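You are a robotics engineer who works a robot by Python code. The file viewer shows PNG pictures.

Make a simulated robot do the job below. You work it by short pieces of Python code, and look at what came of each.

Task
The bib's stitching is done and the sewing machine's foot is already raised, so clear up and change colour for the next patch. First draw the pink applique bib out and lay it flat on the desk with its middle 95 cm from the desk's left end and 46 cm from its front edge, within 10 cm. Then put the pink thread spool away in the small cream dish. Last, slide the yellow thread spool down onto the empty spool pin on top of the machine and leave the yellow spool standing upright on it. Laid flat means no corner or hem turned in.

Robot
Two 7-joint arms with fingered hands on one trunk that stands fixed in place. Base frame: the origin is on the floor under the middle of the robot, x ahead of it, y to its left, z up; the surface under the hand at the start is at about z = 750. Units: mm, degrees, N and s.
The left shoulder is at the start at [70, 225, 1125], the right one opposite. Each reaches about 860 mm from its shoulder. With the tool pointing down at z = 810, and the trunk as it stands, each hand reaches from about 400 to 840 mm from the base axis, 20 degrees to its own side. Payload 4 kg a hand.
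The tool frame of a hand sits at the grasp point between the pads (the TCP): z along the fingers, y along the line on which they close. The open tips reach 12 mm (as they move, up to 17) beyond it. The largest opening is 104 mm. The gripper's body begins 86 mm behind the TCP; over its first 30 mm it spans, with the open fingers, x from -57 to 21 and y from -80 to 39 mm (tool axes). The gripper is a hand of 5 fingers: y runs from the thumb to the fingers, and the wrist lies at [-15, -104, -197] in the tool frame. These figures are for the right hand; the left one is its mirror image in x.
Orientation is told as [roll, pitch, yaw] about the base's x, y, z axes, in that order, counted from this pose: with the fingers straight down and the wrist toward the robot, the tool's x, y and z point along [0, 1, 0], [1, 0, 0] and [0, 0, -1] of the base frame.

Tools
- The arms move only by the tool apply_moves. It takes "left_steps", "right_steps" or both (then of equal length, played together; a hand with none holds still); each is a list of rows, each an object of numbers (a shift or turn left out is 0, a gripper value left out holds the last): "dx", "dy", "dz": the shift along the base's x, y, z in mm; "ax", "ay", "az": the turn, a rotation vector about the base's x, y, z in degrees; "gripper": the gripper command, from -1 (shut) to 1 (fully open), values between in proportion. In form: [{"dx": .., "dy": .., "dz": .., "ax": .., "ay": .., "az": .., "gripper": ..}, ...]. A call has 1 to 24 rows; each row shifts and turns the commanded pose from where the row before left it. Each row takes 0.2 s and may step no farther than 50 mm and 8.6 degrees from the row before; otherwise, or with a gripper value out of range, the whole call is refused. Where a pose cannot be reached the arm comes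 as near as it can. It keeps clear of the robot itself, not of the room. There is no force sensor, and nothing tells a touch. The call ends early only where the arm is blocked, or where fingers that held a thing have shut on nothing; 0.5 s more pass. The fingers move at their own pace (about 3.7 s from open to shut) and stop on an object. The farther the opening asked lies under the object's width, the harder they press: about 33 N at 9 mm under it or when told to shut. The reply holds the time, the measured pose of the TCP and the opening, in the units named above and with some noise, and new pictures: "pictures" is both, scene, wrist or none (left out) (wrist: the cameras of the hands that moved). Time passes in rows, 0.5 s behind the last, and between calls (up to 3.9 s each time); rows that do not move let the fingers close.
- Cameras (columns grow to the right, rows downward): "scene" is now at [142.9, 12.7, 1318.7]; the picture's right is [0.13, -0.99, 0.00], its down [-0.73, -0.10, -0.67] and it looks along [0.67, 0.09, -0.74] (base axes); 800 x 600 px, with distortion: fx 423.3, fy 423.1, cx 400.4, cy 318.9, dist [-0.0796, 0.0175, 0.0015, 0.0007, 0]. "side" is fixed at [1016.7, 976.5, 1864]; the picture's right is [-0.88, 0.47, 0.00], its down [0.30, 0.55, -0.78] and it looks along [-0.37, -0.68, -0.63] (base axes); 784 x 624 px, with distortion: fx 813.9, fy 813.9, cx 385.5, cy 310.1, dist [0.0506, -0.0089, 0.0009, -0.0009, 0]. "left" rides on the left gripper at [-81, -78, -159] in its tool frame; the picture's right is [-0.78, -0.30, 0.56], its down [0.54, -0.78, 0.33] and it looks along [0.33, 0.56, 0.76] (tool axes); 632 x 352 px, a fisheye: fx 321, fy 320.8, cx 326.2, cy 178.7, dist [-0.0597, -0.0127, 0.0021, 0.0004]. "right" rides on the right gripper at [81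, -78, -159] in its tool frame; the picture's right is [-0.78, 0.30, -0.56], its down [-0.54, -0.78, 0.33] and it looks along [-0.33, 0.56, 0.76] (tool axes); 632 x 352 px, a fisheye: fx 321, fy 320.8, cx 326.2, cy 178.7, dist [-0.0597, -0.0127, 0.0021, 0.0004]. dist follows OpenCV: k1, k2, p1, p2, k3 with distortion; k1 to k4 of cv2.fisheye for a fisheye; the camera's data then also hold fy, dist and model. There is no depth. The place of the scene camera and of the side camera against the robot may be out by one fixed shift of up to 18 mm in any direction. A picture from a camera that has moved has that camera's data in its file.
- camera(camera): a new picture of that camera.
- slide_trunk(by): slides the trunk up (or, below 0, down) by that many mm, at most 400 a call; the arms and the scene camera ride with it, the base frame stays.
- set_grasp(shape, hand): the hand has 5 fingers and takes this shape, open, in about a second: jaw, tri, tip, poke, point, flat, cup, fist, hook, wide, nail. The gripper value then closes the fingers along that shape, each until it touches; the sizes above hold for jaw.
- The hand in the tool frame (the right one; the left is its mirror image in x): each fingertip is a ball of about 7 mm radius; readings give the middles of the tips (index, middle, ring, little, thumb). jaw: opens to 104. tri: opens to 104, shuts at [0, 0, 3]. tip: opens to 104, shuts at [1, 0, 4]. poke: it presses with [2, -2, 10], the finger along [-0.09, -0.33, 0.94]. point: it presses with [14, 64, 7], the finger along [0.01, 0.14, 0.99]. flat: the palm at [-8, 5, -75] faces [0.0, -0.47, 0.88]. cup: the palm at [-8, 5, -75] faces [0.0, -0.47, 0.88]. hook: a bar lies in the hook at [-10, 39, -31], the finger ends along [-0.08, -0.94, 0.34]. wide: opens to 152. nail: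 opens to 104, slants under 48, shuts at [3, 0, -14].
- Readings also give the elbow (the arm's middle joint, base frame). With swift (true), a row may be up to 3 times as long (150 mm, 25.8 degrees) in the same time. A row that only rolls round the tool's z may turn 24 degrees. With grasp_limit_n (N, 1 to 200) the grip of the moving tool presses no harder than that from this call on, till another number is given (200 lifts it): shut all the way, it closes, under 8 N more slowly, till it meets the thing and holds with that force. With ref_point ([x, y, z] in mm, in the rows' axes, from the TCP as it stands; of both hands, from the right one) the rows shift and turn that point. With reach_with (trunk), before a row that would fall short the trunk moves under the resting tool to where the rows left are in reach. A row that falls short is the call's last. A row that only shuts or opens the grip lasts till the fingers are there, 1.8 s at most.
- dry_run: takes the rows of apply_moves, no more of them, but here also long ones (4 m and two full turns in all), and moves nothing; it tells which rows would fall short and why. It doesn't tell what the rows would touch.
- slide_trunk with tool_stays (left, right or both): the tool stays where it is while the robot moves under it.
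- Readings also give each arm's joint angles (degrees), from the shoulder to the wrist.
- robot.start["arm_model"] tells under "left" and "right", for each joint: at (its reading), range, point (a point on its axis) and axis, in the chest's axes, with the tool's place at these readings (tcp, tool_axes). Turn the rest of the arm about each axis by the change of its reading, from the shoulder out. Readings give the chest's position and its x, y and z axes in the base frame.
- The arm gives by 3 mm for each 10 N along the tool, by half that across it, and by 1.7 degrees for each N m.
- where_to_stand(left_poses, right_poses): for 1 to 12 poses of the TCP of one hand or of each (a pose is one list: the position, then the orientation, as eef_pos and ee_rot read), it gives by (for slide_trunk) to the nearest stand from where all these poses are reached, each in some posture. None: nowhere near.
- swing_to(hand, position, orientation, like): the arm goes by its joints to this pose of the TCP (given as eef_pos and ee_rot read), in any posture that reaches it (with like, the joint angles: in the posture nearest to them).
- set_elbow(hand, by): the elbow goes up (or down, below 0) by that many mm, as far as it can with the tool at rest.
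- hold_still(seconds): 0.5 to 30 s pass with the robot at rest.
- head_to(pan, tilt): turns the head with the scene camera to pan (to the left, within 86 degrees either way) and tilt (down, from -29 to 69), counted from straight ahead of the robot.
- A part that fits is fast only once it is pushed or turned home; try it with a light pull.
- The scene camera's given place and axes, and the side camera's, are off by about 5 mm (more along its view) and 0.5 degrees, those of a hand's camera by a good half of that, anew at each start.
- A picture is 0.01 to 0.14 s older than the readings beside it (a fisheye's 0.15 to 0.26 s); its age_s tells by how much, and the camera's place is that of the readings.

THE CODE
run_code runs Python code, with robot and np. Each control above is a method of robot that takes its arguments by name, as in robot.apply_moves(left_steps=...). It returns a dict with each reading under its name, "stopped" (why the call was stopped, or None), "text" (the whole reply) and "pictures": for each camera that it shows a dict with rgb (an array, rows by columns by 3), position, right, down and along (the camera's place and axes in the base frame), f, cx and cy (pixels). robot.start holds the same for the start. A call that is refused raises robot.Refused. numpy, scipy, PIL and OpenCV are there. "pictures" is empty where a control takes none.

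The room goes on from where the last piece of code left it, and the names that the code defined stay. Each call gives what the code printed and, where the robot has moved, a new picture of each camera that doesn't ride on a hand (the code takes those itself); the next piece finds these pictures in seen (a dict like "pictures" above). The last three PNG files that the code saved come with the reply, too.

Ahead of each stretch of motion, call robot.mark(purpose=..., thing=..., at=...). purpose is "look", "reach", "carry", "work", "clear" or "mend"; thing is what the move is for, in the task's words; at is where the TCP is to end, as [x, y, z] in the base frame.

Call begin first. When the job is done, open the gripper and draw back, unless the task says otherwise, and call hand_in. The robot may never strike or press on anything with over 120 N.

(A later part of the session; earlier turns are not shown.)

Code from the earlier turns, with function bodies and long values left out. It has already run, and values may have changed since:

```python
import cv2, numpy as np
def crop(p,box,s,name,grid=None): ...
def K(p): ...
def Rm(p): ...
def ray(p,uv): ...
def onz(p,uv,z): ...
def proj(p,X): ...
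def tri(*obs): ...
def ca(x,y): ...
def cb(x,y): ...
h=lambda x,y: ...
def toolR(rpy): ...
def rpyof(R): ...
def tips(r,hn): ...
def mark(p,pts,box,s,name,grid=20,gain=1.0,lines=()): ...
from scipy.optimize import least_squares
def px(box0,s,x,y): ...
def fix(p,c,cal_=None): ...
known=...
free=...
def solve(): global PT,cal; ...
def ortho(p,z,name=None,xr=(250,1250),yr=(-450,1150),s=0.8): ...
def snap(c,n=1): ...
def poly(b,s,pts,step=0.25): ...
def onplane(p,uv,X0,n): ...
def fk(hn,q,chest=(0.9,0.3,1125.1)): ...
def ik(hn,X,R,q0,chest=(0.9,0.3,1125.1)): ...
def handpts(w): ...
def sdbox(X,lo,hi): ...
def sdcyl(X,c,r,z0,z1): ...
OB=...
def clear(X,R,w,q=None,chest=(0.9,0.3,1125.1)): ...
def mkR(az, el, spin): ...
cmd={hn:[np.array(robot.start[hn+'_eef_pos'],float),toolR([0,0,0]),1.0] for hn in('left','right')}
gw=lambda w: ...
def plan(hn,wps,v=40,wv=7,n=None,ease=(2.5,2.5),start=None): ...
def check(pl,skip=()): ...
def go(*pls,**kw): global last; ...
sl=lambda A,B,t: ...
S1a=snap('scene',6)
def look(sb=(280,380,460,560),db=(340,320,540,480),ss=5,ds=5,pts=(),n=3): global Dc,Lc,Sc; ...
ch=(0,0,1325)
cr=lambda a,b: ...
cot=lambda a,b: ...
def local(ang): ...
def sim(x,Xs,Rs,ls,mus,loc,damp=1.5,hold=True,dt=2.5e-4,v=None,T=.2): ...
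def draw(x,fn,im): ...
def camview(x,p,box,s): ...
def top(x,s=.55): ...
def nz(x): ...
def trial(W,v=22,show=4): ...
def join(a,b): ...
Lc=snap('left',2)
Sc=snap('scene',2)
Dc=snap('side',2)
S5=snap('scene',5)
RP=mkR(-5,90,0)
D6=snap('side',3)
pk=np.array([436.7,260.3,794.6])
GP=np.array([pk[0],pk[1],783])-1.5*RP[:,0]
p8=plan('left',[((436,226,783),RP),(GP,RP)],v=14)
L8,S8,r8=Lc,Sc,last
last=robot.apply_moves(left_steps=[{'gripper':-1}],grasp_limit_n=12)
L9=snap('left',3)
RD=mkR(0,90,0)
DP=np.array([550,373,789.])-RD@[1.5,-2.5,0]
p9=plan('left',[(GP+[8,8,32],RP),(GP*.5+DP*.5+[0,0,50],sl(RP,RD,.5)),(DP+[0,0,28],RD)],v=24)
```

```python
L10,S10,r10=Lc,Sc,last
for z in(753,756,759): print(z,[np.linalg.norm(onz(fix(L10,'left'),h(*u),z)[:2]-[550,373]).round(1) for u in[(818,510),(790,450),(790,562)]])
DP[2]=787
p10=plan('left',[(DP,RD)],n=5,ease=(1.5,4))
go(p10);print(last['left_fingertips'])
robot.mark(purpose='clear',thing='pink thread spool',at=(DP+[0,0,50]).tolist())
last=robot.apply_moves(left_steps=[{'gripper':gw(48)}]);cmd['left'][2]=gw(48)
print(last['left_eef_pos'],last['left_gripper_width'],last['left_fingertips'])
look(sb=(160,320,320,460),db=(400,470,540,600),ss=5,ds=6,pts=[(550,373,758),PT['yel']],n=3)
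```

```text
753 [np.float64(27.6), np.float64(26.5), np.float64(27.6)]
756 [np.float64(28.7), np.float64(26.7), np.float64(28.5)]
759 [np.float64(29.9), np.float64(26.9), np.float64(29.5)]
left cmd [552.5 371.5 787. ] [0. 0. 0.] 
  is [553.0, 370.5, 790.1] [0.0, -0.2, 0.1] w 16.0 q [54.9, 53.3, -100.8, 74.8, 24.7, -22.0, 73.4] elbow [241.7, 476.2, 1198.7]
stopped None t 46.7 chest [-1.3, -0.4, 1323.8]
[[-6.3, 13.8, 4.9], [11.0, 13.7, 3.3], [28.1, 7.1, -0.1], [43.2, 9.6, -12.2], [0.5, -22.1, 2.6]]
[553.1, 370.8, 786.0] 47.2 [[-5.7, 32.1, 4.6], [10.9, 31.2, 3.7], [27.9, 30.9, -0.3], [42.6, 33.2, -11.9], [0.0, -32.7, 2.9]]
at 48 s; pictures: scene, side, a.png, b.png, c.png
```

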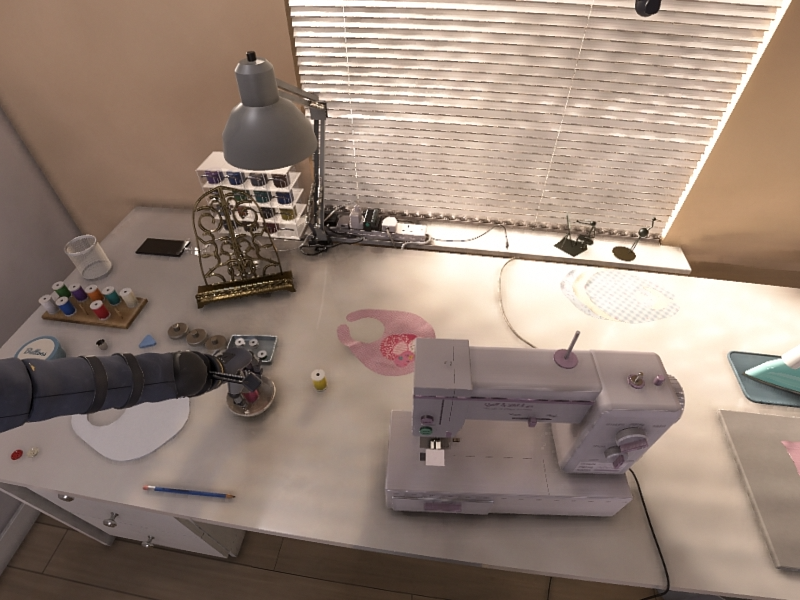

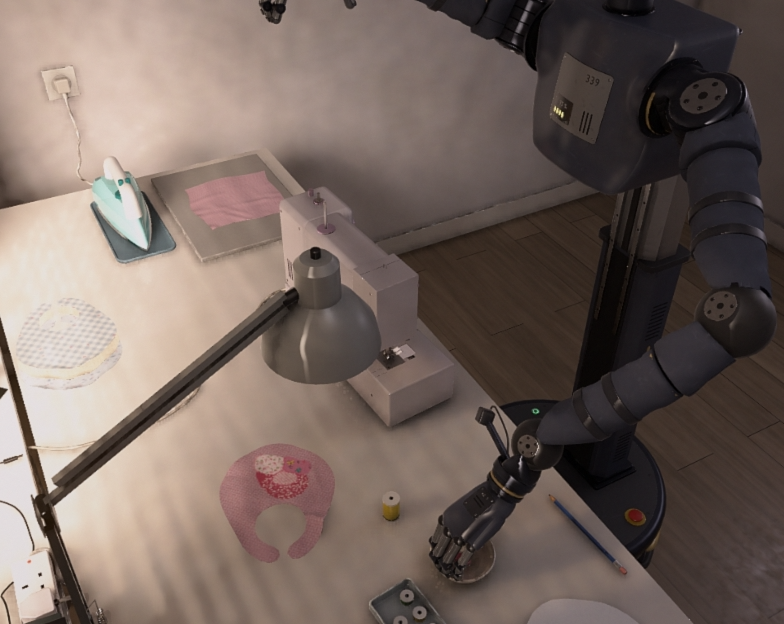

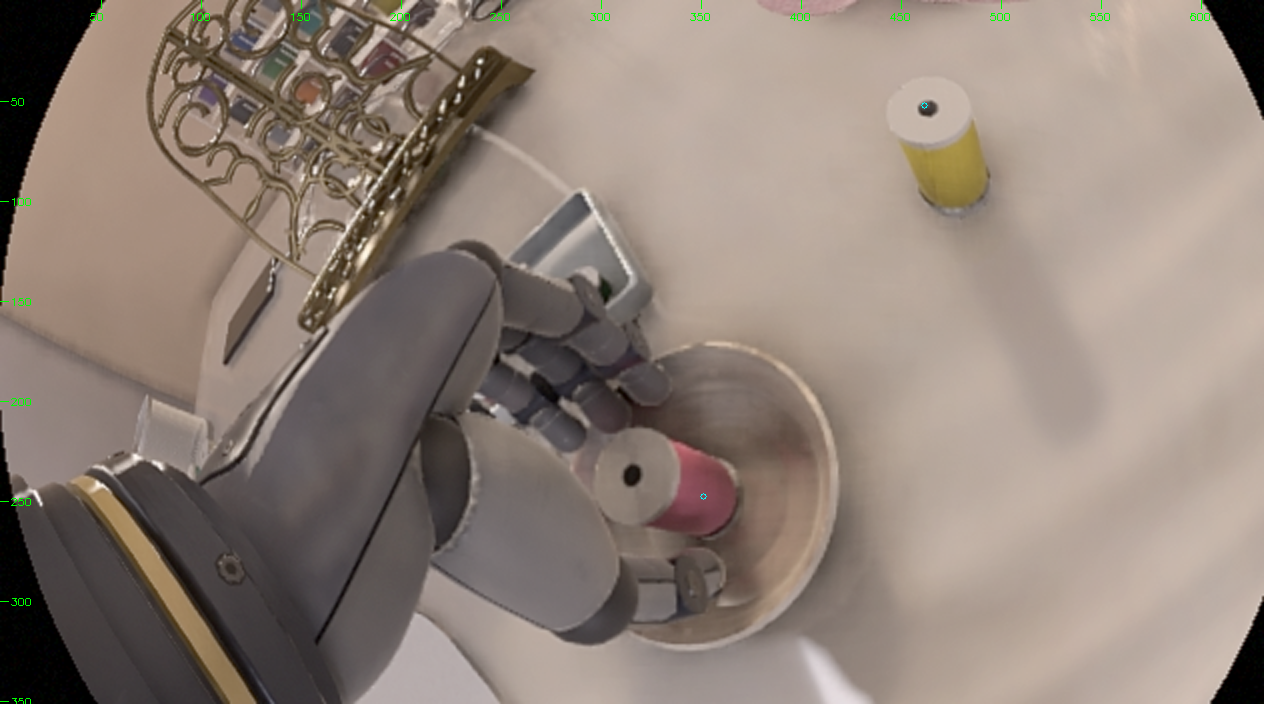

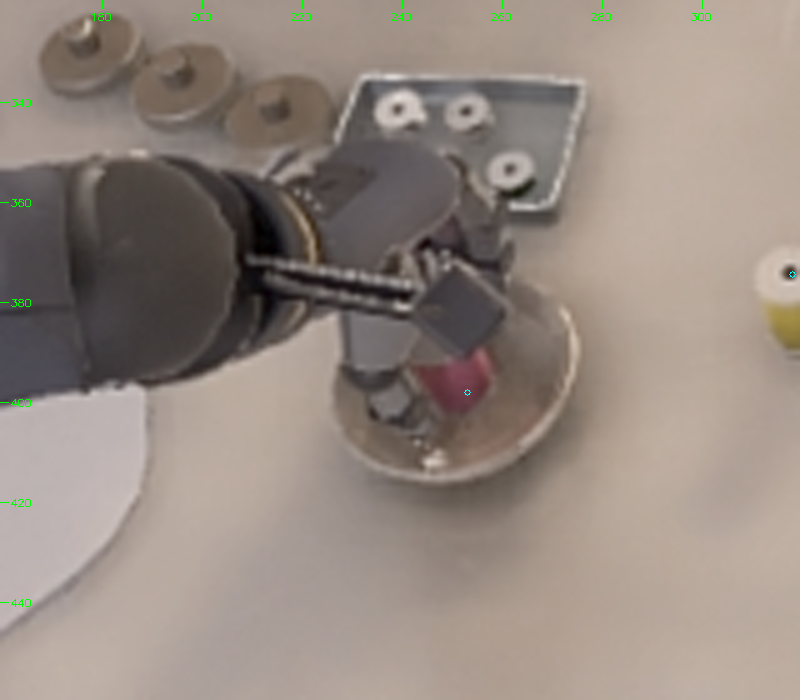

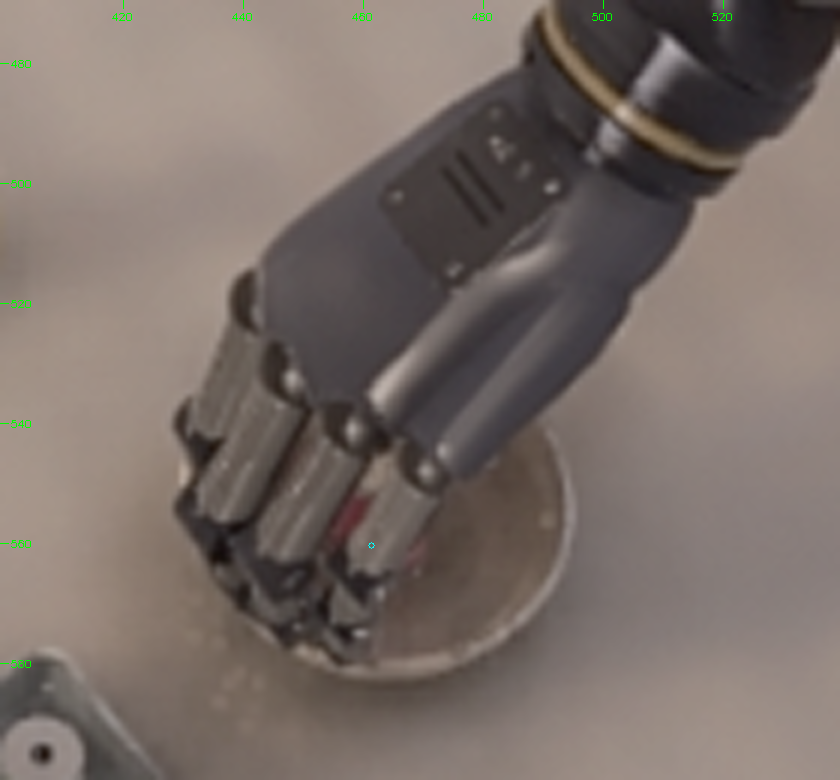

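```python
L11,S11,r11=Lc,Sc,last
def blob(p,uv,r=7):
    g=p['rgb'].astype(float).mean(2);u,v=uv
    for it in range(4):
        U,Vv=np.meshgrid(np.arange(int(u)-r,int(u)+r+2),np.arange(int(v)-r,int(v)+r+2));m=(U-u)**2+(Vv-v)**2<=r*r
        a=g[Vv,U];w=np.clip(np.percentile(a[m],75)*.85-a,0,None)*m;u,v=(w*U).sum()/w.sum(),(w*Vv).sum()/w.sum()
    return (u,v)
for p in(L8,L9,L10,L11): free['yel'].append((p,'left',blob(p,proj(fix(p,'left'),PT['yel'])+1,6 if p is L8 or p is L9 else 8),1.0))
for p in(S1a,S5): free['yel'].append((p,'scene',blob(p,proj(fix(p,'scene'),PT['yel']),4),.6))
free['pink'].append((S1a,'scene',blob(S1a,proj(fix(S1a,'scene'),PT['pink']),4),.6))
free['pink2']=[(D6,'side',blob(D6,px((410,380),6,444,529),4)),(S8,'scene',blob(S8,px((200,380),5,420,342),3)),(L8,'left',blob(L8,px((270,160),5,237,364),9),1.)]
t8=tips(r8,'left')
known+=[(L8,'left',px((270,160),5,273,153),t8[0],2),(L8,'left',px((270,160),5,172,220),t8[1],2),(L8,'left',px((270,160),5,65,268),t8[2],2),(L8,'left',px((270,160),5,395,643),t8[4],2)]
solve()
```

```text
known scene [-1.14 -0.01]
known scene [-0.62 -1.29]
known scene [-0.81 -1.35]
known scene [2.09 0.63]
known scene [-1.8  -2.25]
known scene [0.72 1.41]
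known side [-0.88  0.1 ]
known side [ 0.56 -0.74]
known side [-0.27  0.75]
known side [0.58 0.92]
known side [0.21 1.14]
known left [ 0.09 -1.02]
known left [ 1.65 -1.45]
known left [0.87 0.56]
known left [ 0.72 -0.61]
yel [603.43 240.31 792.8 ] [('scene', [0.3, 0.4]), ('side', [-0.1, -0.0]), ('left', [0.2, 0.3]), ('right', [0.0, -0.4]), ('left', [-0.3, -0.7]), ('left', [-0.7, 0.1]), ('left', [0.6, 0.1]), ('left', [-0.8, 0.4]), ('scene', [0.3, 0.1]), ('scene', [0.3, 0.1])]
pink [441.85 209.76 793.15] [('scene', [0.2, 0.1]), ('side', [0.2, 0.2]), ('left', [0.2, -0.1]), ('right', [-0.7, -0.1]), ('scene', [0.2, -0.2])]
pinb [ 511.95 -174.93 1044.93] [('scene', [-0.3, -0.0]), ('side', [0.1, 0.1]), ('right', [0.4, 0.2])]
pint [ 511.91 -175.19 1101.02] [('scene', [-0.0, 0.0]), ('side', [-0.1, -0.1])]
teal [455.08  14.36 843.59] [('scene', [0.1, -0.1]), ('side', [0.1, 0.1])]
knob [ 487.73 -296.84 1054.49] [('scene', [-0.2, 0.2]), ('side', [-0.2, -0.6])]
headBL [ 519.38   34.71 1045.2 ] [('scene', [0.0, -0.2]), ('side', [-0.2, -0.1]), ('right', [0.1, -0.0]), ('left', [0.0, 0.4])]
pink2 [436.64 260.15 792.78] [('side', [0.1, 0.1]), ('scene', [0.0, 0.2]), ('left', [-0.1, -0.2])]
{'shift': array([-8.24, -6.05, -6.14]), 'scene': array([ 1.36,  1.25, -1.29,  0.03, -0.03, -0.  ]), 'side': array([ 0.1 ,  0.76, -1.67, -0.07, -0.1 , -0.05]), 'left': array([ 1.26, -0.05,  1.04,  0.08, -0.11, -0.25]), 'right': array([ 2.92, -0.92, -3.51, -0.08,  0.02, -0.17])}
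at 48 s; pictures: none, as the robot has not moved
```

```python
OB['pink']=lambda X:sdcyl(X,(549,373),14.5,750,801)
RY=mkR(-22,90,0);GY=np.array([603.4,240.3,783])-RY@[1,-2.3,0]
p11=plan('left',[(DP+[0,-2,32],RD),(DP*.5+GY*.5+[0,0,55],sl(RD,RY,.55),gw(50)),(GY+[-1,4,38],RY),(GY+[0,0,27],RY)],v=24);check(p11)
robot.mark(purpose='reach',thing='yellow thread spool',at=GY.tolist())
go(p11)
look(sb=(210,300,370,440),db=(350,450,510,600),ss=5,ds=5,pts=[PT['yel']],n=3)
Lf_=fix(Lc,'left');print(onz(Lf_,blob(Lc,proj(Lf_,PT['yel']),9),792.8))
```

```text
11 rows; max 26.5 3.6 {'bed': (146, 11), 'head': (127, 11), 'desk': (25, 0), 'pink': (6, 0), 'yel': (12, 11), 'dish': (3, 0), 'lamp': (187, 8), 'stand': (157, 7)}
left cmd [605.16 238.51 810.  ] [  0.   0. -22.] 
  is [605.1, 239.0, 809.4] [0.0, 0.1, -21.8] w 48.8 q [69.7, 37.5, -118.1, 69.5, 46.7, -14.3, 51.9] elbow [321.1, 411.9, 1221.7]
stopped None t 50.7 chest [-0.2, 0.4, 1324.2]
[604.99 240.29 792.8 ]
at 51 s; pictures: scene, side, a.png, b.png, c.png
```

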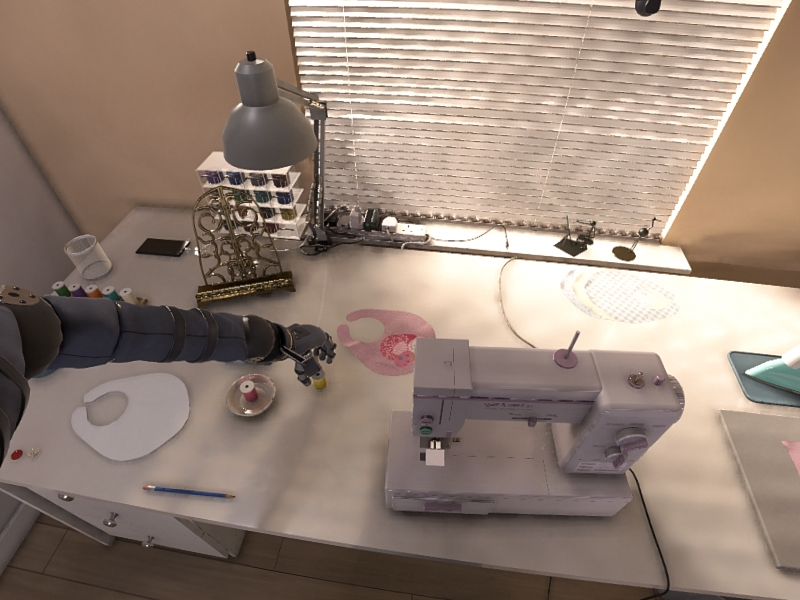

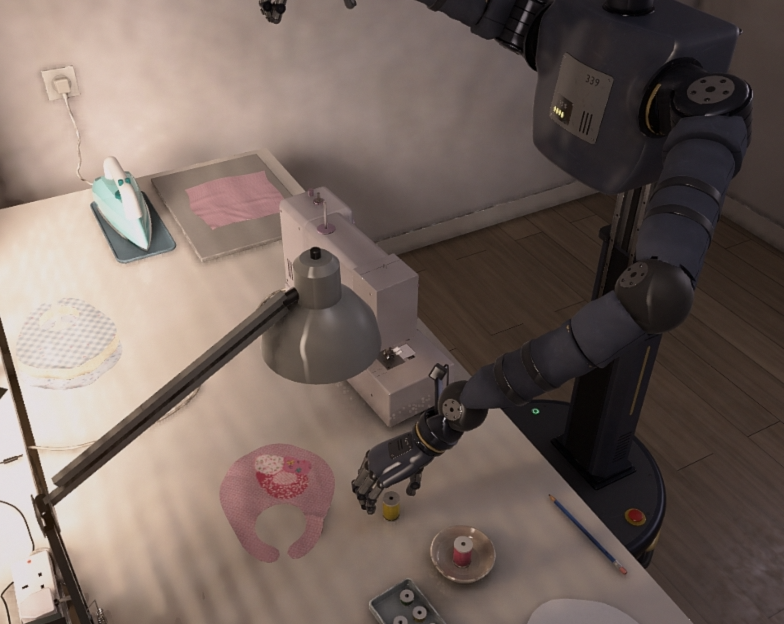

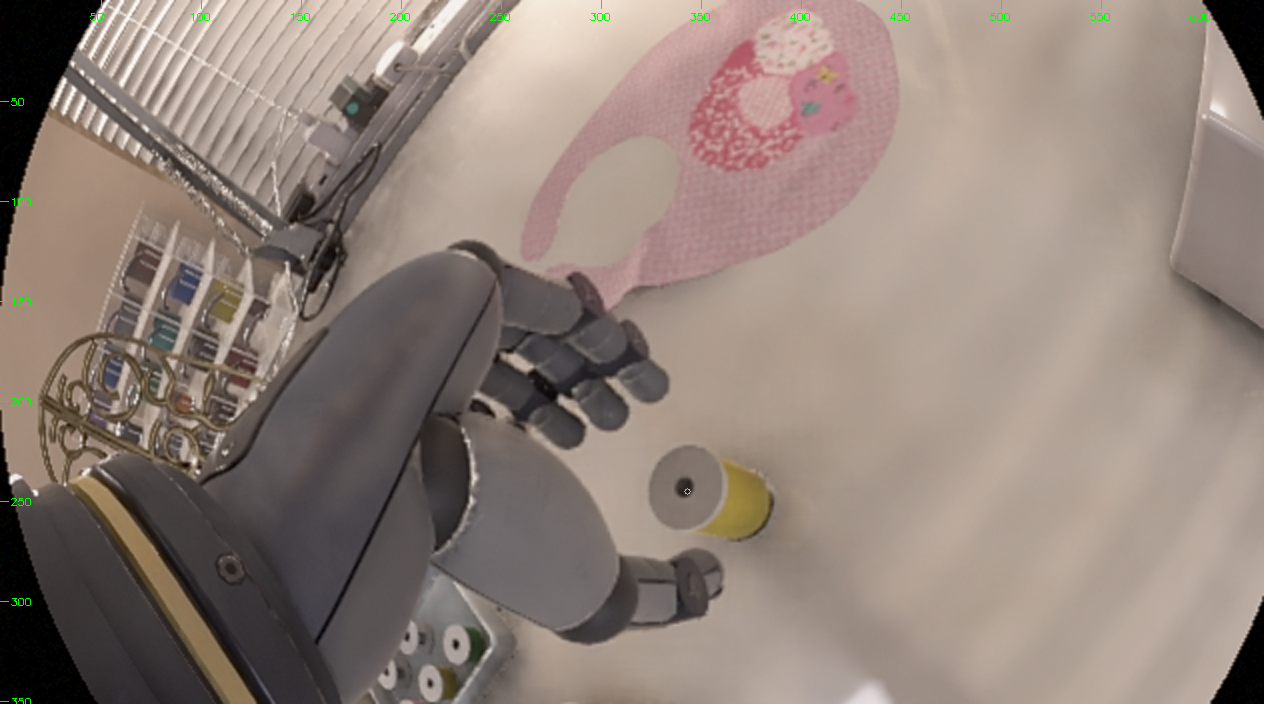

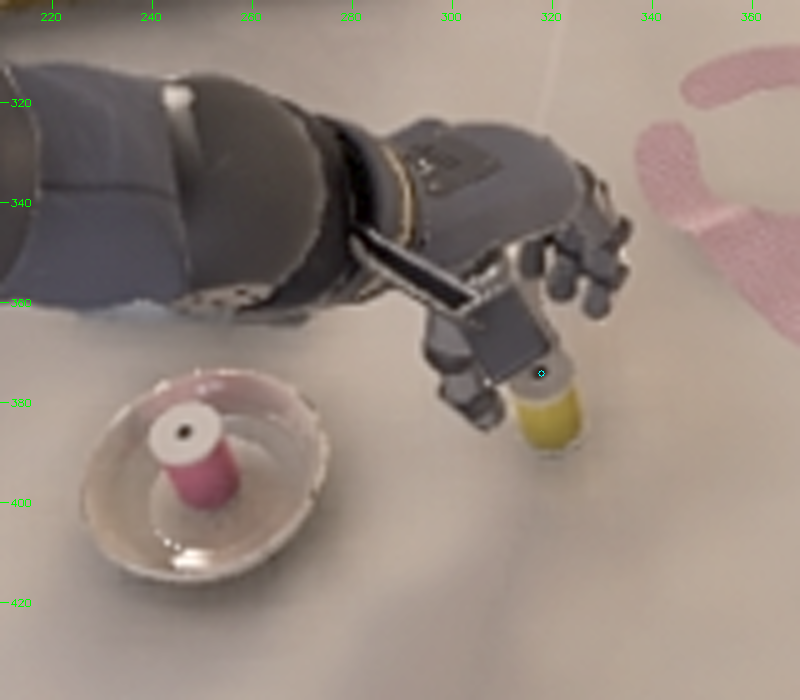

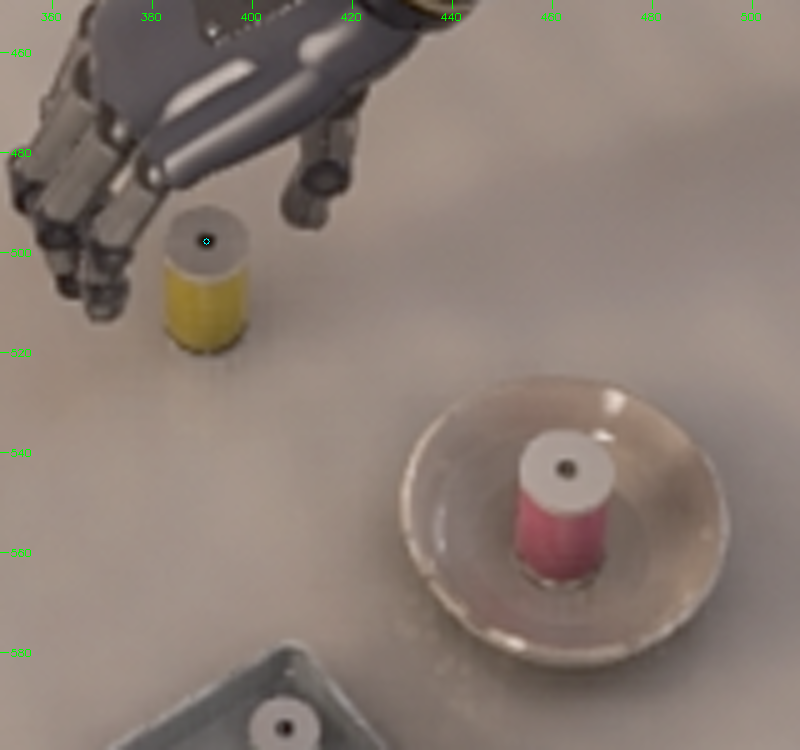

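```python
L12,S12,D12,r12=Lc,Sc,Dc,last
GY=GY+[.8,-.3,-.5]
p12=plan('left',[(GY,RY)],n=4,ease=(1.5,3))
go(p12);L13=snap('left',3);r13=last
Lf_=fix(L13,'left');yy=onz(Lf_,blob(L13,proj(Lf_,PT['yel']),10),792.8);print(yy)
u,v=proj(Lf_,PT['yel']-[0,0,43]).astype(int);c=L13['rgb'][v,u].astype(int);print(c)
if np.linalg.norm(yy-PT['yel'])<4 and c[0]-c[2]>35:
    last=robot.apply_moves(left_steps=[{'gripper':-1}],grasp_limit_n=12);cmd['left'][2]=-1
    print(last['left_eef_pos'],last['left_gripper_width'],last['left_fingertips'],last['stopped'])
L14=snap('left',3);r14=last
mark(L13,[],(270,160,400,320),5,'a.png',gain=1.4);mark(L14,[],(270,160,400,320),5,'b.png',gain=1.4)
```

```text
left cmd [605.96 238.21 782.5 ] [  0.   0. -22.] 
  is [605.8, 239.2, 781.6] [0.0, 0.1, -21.8] w 48.8 q [66.1, 34.3, -118.0, 63.0, 47.1, -11.1, 51.4] elbow [322.6, 398.0, 1201.7]
stopped None t 51.8 chest [-0.3, 0.5, 1324.2]
[604.45 239.91 792.8 ]
[108  86  29]
[605.5, 237.8, 781.7] 16.9 [[-5.6, 17.3, 4.7], [10.4, 14.3, 4.1], [27.8, 9.0, -1.0], [43.3, 10.8, -12.1], [-0.3, -19.9, 2.6]] None
at 54 s; pictures: scene, side, a.png, b.png
```

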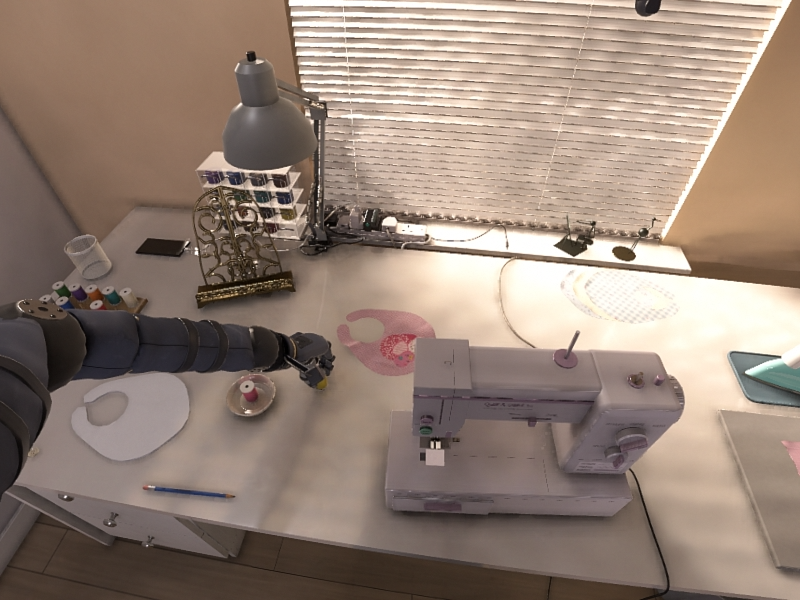

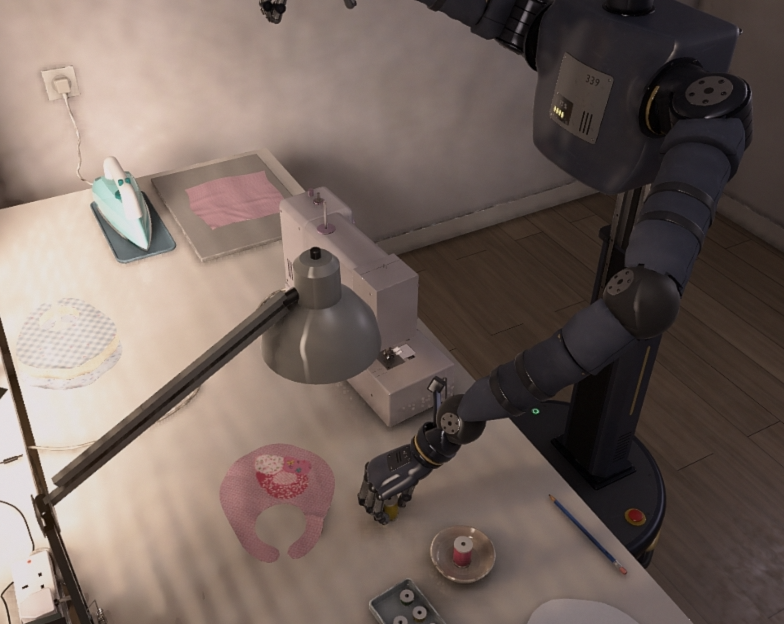

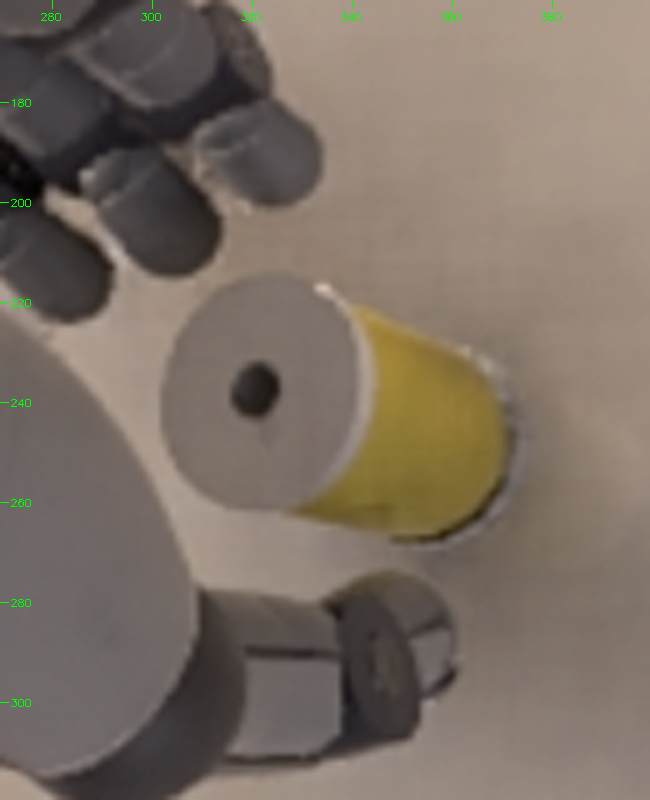

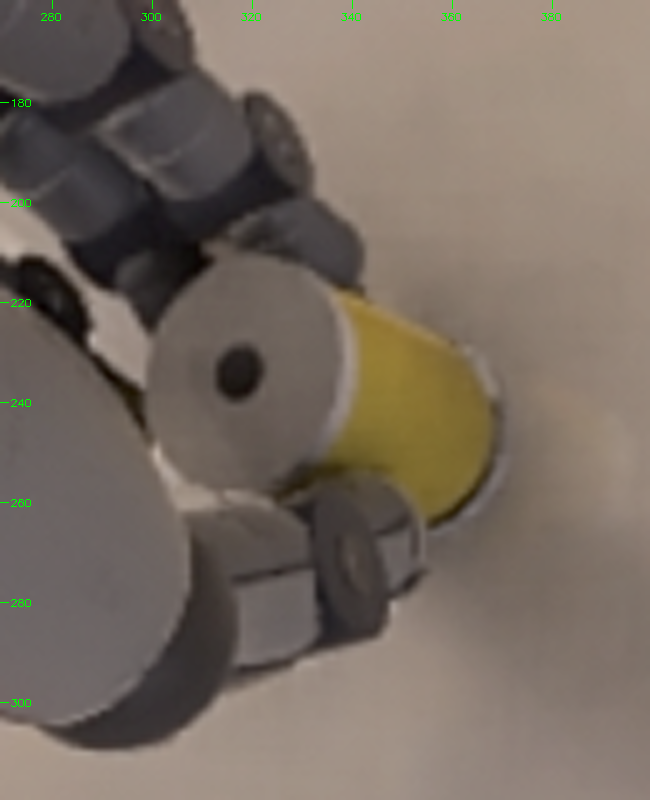

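```python
RN=mkR(-55,90,0);PIN=np.array([511.9,-175,1101.])
NP=PIN+[0,0,57]-RN@[1.5,-.5,0]
p13=plan('left',[(GY+[-3,-3,45],RY),((565,170,1000),mkR(-32,90,0)),((535,75,1122),mkR(-42,90,0)),((518,-70,1158),mkR(-50,90,0)),(NP,RN)],v=38,ease=(3,4));check(p13,skip=('yel',))
q=np.array(last['left_joint angles'])
for X,R in list(zip(p13['X'],p13['R']))[::3]+[(NP-[0,0,82],RN)]:
    q,e=ik('left',X,R,q,ch);print(X.round(),q.round(),fk('left',q,ch)[2][3].round(),{k:v for k,v in clear(X,R,17,q,ch).items() if v<90})
t=robot.dry_run(left_steps=p13['rows']+[{'dz':-82}])['text'];print(t)
```

```text
21 rows; max 40.1 2.4 {'bed': (127, 0), 'head': (69, 11), 'desk': (20, 0), 'pink': (105, 0), 'dish': (71, 0), 'lamp': (111, 9), 'stand': (165, 0)}
[606. 238. 782.] [  66.   34. -118.   63.   47.  -11.   51.] [ 324.  396. 1201.] {'desk': 21, 'yel': -9, 'dish': 73}
[602. 234. 837.] [  73.   40. -118.   75.   47.  -17.   51.] [ 320.  423. 1238.] {'desk': 76, 'yel': 32}
[580. 200. 942.] [  87.   46. -120.   94.   56.  -26.   45.] [ 311.  450. 1304.] {}
[ 556.  148. 1039.] [  99.   46. -118.  106.   67.  -35.   39.] [ 309.  452. 1355.] {}
[ 535.   77. 1121.] [ 107.   40. -113.  109.   78.  -42.   35.] [ 325.  423. 1396.] {'head': 69}
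[ 522.  -28. 1154.] [ 109.   25. -108.  104.   82.  -45.   38.] [ 363.  347. 1417.] {}
[ 513. -134. 1158.] [ 107.    8. -105.   91.   85.  -46.   37.] [ 387.  254. 1415.] {}
[ 511. -176. 1158.] [ 105.    2. -103.   85.   87.  -46.   34.] [ 390.  215. 1409.] {}
[ 511. -176. 1076.] [  98.    0. -109.   84.   76.  -41.   40.] [ 398.  207. 1365.] {'head': 19}
every row is in reach
left fingertips at the last pose, as now bent (base frame): [[516.0, -193.0, 1071.0], [528.0, -182.0, 1072.0], [539.0, -167.0, 1076.0], [552.0, -160.0, 1088.0], [499.0, -159.0, 1073.0]]
at 54 s; pictures: scene, side
```

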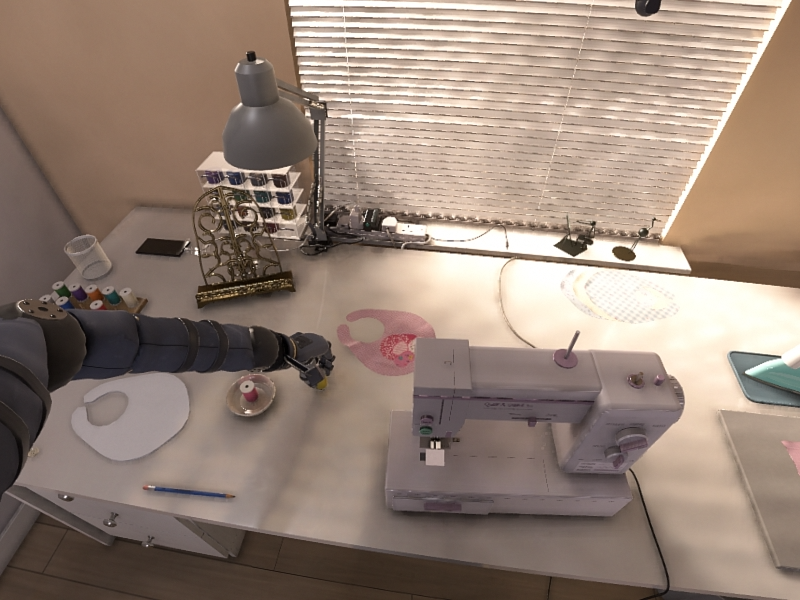

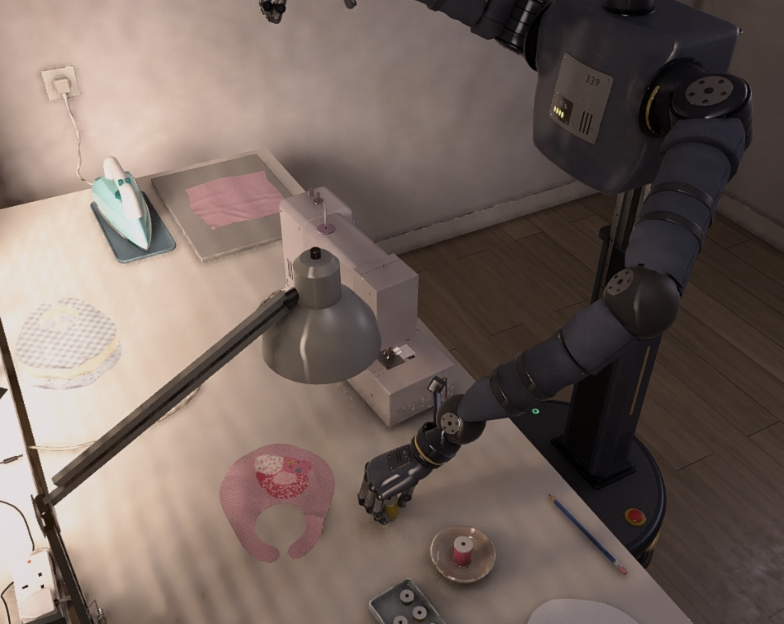

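```python
Sref=snap('scene',6);Dref=snap('side',8)
robot.mark(purpose='carry',thing='yellow thread spool',at=(NP-[0,0,81]).tolist())
go(p13);print(last['left_fingertips']);r15=last
L15=snap('left',6);S15=snap('scene',8);D15=snap('side',8)
mark(L15,[],(280,190,440,310),7,'a.png',gain=1.4,grid=10)
mark(S15,[],(535,270,625,380),9,'b.png',gain=1.2,grid=10)
mark(D15,[],(290,150,360,245),10,'c.png',gain=1.4,grid=10)
```

```text
left cmd [ 510.96 -176.27 1158.  ] [  0.   0. -55.] 
  is [510.2, -174.8, 1157.8] [0.1, -0.2, -55.2] w 18.0 q [107.8, 1.3, -106.3, 85.2, 88.8, -43.6, 34.6] elbow [387.6, 213.7, 1422.3]
stopped None t 58.5 chest [1.1, 0.1, 1324.5]
[[-6.5, 16.2, 4.1], [10.4, 14.3, 4.1], [27.8, 9.0, -1.0], [43.3, 10.8, -12.1], [-0.4, -20.4, 2.5]]
at 58 s; pictures: scene, side, a.png, b.png, c.png
```

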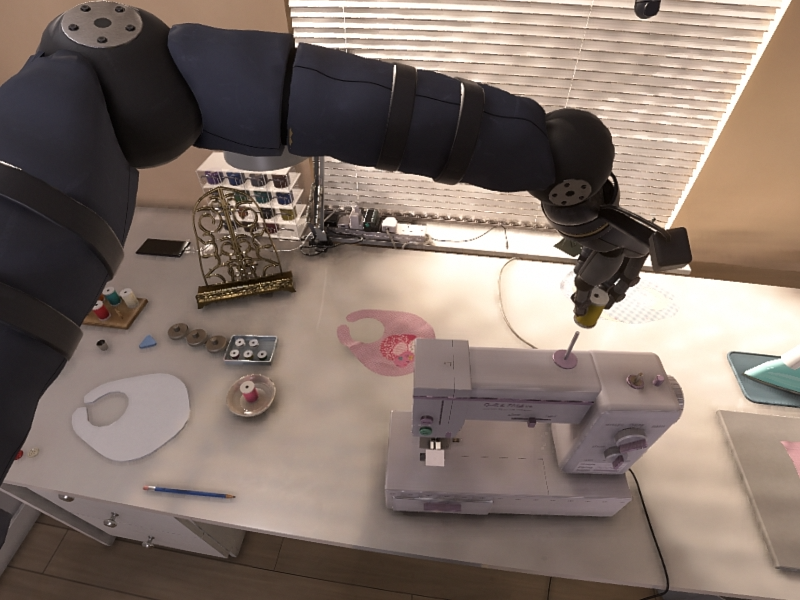

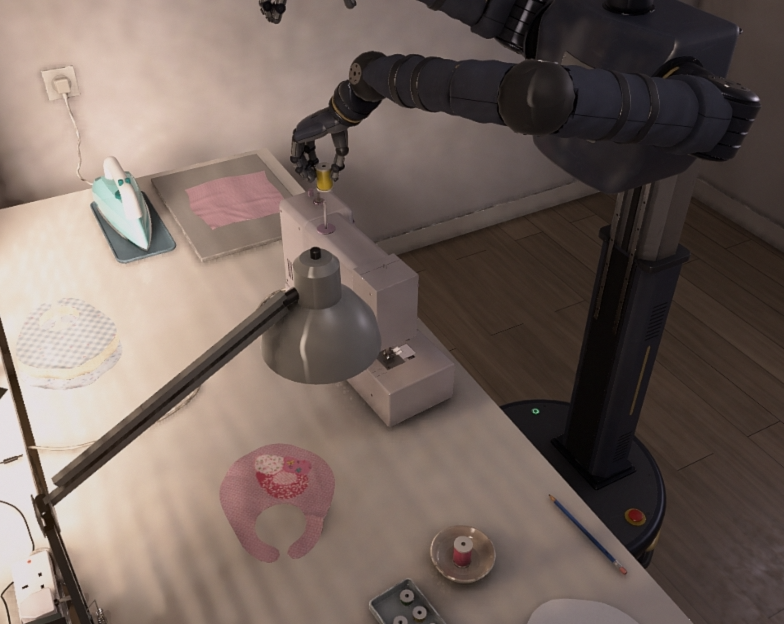

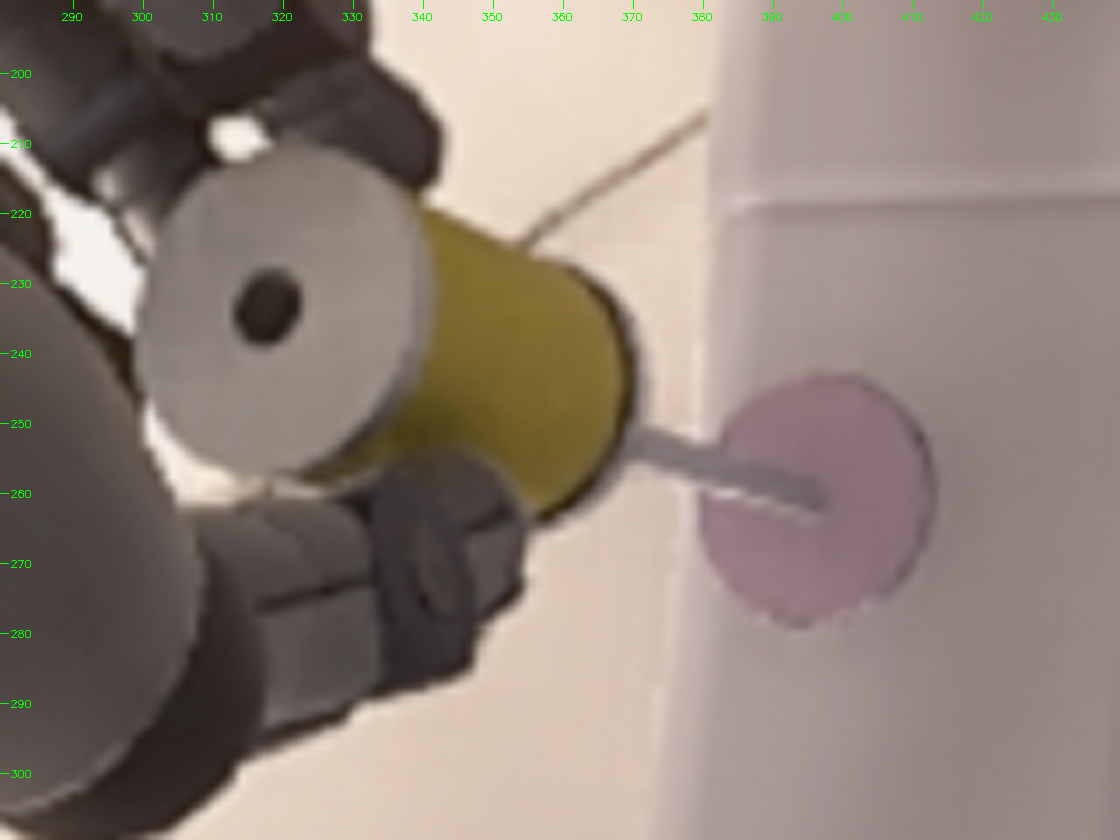

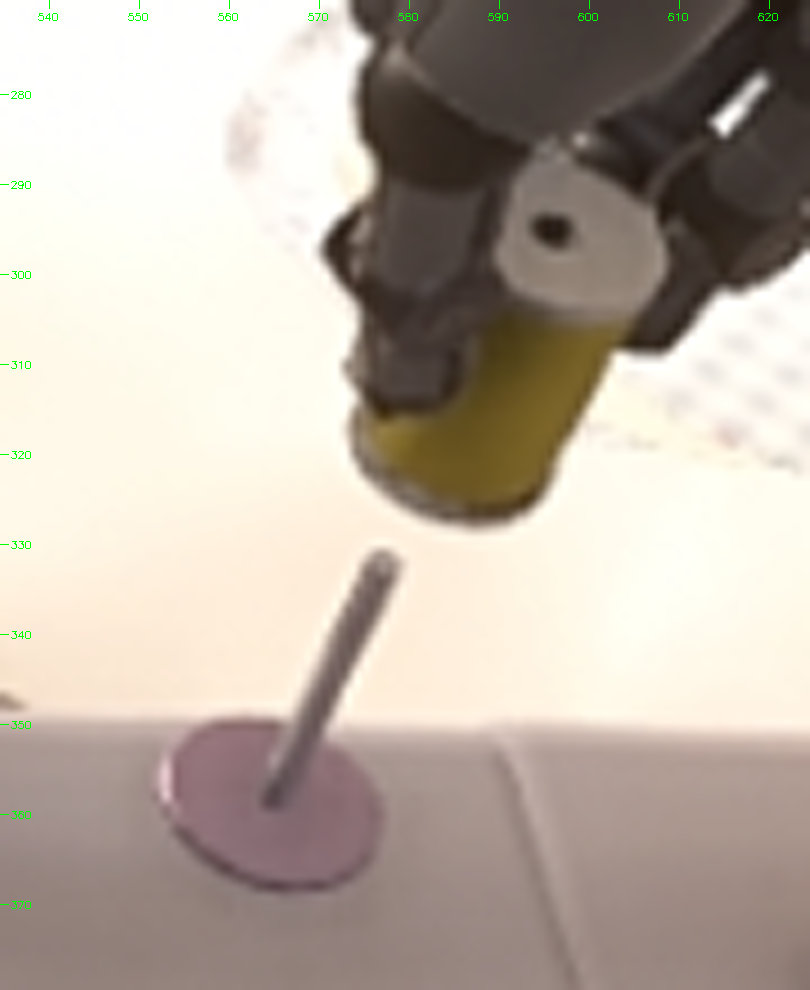

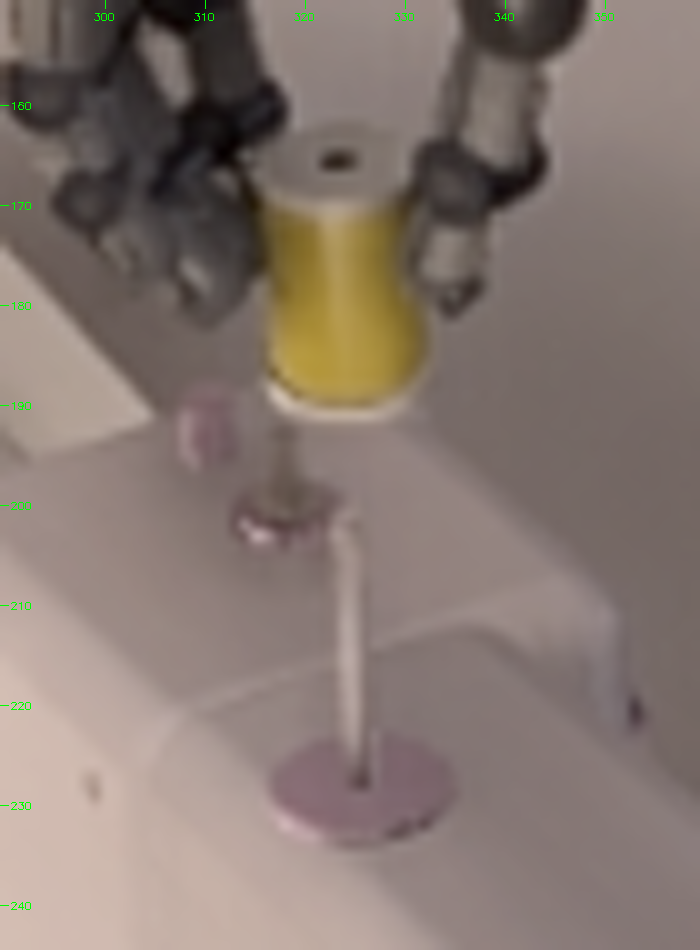

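```python
Lq,Sq,Dq=fix(L15,'left'),fix(S15,'scene'),fix(D15,'side')
pL=lambda x,y:px((280,190),7,x,y);pS=lambda x,y:px((535,270),9,x,y);pD=lambda x,y:px((290,150),10,x,y)
hL,hS,hD=blob(L15,pL(268,308),9),blob(S15,pS(551,231),4),blob(D15,pD(338,160),3)
print('hole',tri((Sq,hS),(Dq,hD)),tri((Sq,hS),(Dq,hD),(Lq,hL)))
print('pin base',tri((Sq,pS(272,800)),(Dq,pD(360,784))),tri((Sq,pS(272,800)),(Dq,pD(360,784)),(Lq,pL(816,498))))
print('pin top',tri((Sq,pS(383,565)),(Dq,pD(347,520))))
def circ(c,r,ax=(0,0,1),n=60):
    ax=np.array(ax,float);ax/=np.linalg.norm(ax);a=np.cross(ax,[1,0,0]);a/=np.linalg.norm(a);b=np.cross(ax,a);t=np.linspace(0,2*np.pi,n+1)
    return np.array(c)+r*(np.outer(np.cos(t),a)+np.outer(np.sin(t),b))
def fitc(p,uvs,z,r=None):
    X=onz(p,np.array(uvs),z)[:,:2]
    s=least_squares(lambda v:np.linalg.norm(X-v[:2],axis=1)-(r or v[2]),[*(X.mean(0)+ray(p,uvs[0])[:2]*10),14.]);return s.x.round(2),s.fun.std().round(2)
# reference: upright on desk
Lr=fix(L13,'left');pr=lambda x,y:px((270,160),5,x,y)
print('ref hole',onz(Lr,blob(L13,pr(255,390),9),792.8))
print('ref top',fitc(Lr,[pr(*u) for u in[(162,410),(170,355),(200,303),(240,276),(280,271),(325,290),(355,335),(362,380),(350,440),(320,485),(255,511),(205,495),(172,455)]],792.8))
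for z in(748,750,752): print('ref bottom',z,fitc(Lr,[pr(*u) for u in[(480,350),(510,385),(526,430),(520,480),(495,520),(460,543),(420,550)]],z,14.5))
print('disc L',fitc(Lq,[pL(*u) for u in[(698,520),(722,440),(770,390),(830,370),(885,385),(920,425),(934,490),(915,555),(870,605),(800,628),(745,610),(710,565)]],1045))
print('disc S',fitc(Sq,[pS(*u) for u in[(160,780),(185,735),(240,717),(350,750),(383,815),(365,862),(300,884),(230,870),(180,828)]],1045))
print('disc D',fitc(Dq,[pD(*u) for u in[(270,785),(290,753),(330,737),(400,738),(440,755),(456,785),(435,817),(370,836),(300,822)]],1045))
for z in(1124,1126,1128):
    print(z,'bot L',fitc(Lq,[pL(*u) for u in[(570,259),(610,285),(638,330),(647,385),(636,440),(605,490),(570,516),(535,528)]],z,14.5),
    'S',fitc(Sq,[pS(*u) for u in[(349,430),(356,465),(385,498),(430,521),(480,528),(520,518),(546,495),(553,470)]],z,14.5),
    'D',fitc(Dq,[pD(*u) for u in[(265,385),(280,406),(310,418),(345,421),(385,415),(412,402)]],z,14.5))
```

```text
hole (array([ 509.5, -175.9, 1170.2]), [0.4, 0.4]) (array([ 509.5, -175.8, 1170.3]), [0.4, 0.3, 0.1])
pin base (array([ 511.9, -175.6, 1043.9]), [0.5, 0.5]) (array([ 512. , -175. , 1044.2]), [0.7, 0.6, 0.6])
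pin top (array([ 511.9, -175.4, 1099.8]), [0.2, 0.2])
ref hole [604.45 239.91 792.8 ]
ref top (array([604.53, 239.67,  14.07]), np.float64(0.22))
ref bottom 748 (array([605.98, 240.94,  14.  ]), np.float64(0.22))
ref bottom 750 (array([605.11, 240.52,  14.  ]), np.float64(0.21))
ref bottom 752 (array([604.24, 240.1 ,  14.  ]), np.float64(0.21))
disc L (array([ 512.1 , -174.2 ,   16.78]), np.float64(0.39))
disc S (array([ 510.9 , -174.95,   16.76]), np.float64(0.46))
disc D (array([ 512.21, -174.35,   16.91]), np.float64(0.33))
1124 bot L (array([ 512.79, -176.13,   14.  ]), np.float64(0.17)) S (array([ 512.57, -177.13,   14.  ]), np.float64(0.31)) D (array([ 507.69, -182.21,   14.  ]), np.float64(0.08))
1126 bot L (array([ 511.8 , -175.94,   14.  ]), np.float64(0.21)) S (array([ 510.72, -176.2 ,   14.  ]), np.float64(0.34)) D (array([ 509.03, -179.11,   14.  ]), np.float64(0.09))
1128 bot L (array([ 510.8 , -175.74,   14.  ]), np.float64(0.25)) S (array([ 508.87, -175.28,   14.  ]), np.float64(0.36)) D (array([ 510.36, -176.  ,   14.  ]), np.float64(0.1))
at 58 s; pictures: none, as the robot has not moved
```

```python
p14=plan('left',[(cmd['left'][0]+[1.5,.9,-24],RN)],n=4,ease=(1.5,3))
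go(p14);print(last['left_fingertips'])
def look3():
    global Lq,Sq,Dq
    Lq,Sq,Dq=fix(snap('left',6),'left'),fix(snap('scene',8),'scene'),fix(snap('side',8),'side')
    mark(Lq,[],(280,190,440,310),7,'a.png',gain=1.4,grid=10)
    mark(Sq,[],(535,270,625,380),9,'b.png',gain=1.2,grid=10)
    mark(Dq,[],(290,150,360,245),10,'c.png',gain=1.4,grid=10)
def hole(X):
    hL,hS,hD=blob(Lq,pL(268,308),9),blob(Sq,proj(Sq,X),4),blob(Dq,proj(Dq,X),3)
    print('hole',np.round(hL,2),tri((Sq,hS),(Dq,hD)),tri((Sq,hS),(Dq,hD),(Lq,hL)),'scene cam',Sq['position'])
print(np.round(hL,2),Sq['position'])
look3();hole([511,-175,1146])
```

```text
left cmd [ 512.46 -175.37 1134.  ] [  0.   0. -55.] 
  is [513.3, -175.6, 1135.0] [-0.1, -0.2, -55.0] w 18.0 q [106.5, 0.6, -108.9, 85.0, 87.1, -41.0, 36.1] elbow [386.8, 210.7, 1412.0]
stopped None t 59.8 chest [-0.6, -0.7, 1324.6]
[[-6.5, 16.2, 4.1], [10.4, 14.3, 4.1], [27.8, 9.0, -1.0], [43.3, 10.8, -12.1], [-0.4, -20.4, 2.5]]
[317.71 233.65] [ 133.07    4.65 1513.18]
hole [317.8  233.68] (array([ 511.6, -175.5, 1146.2]), [0.2, 0.2]) (array([ 511.9, -174.6, 1146.7]), [0.9, 0.3, 0.9]) scene cam [ 132.97    4.75 1512.48]
at 60 s; pictures: scene, side, a.png, b.png, c.png
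```

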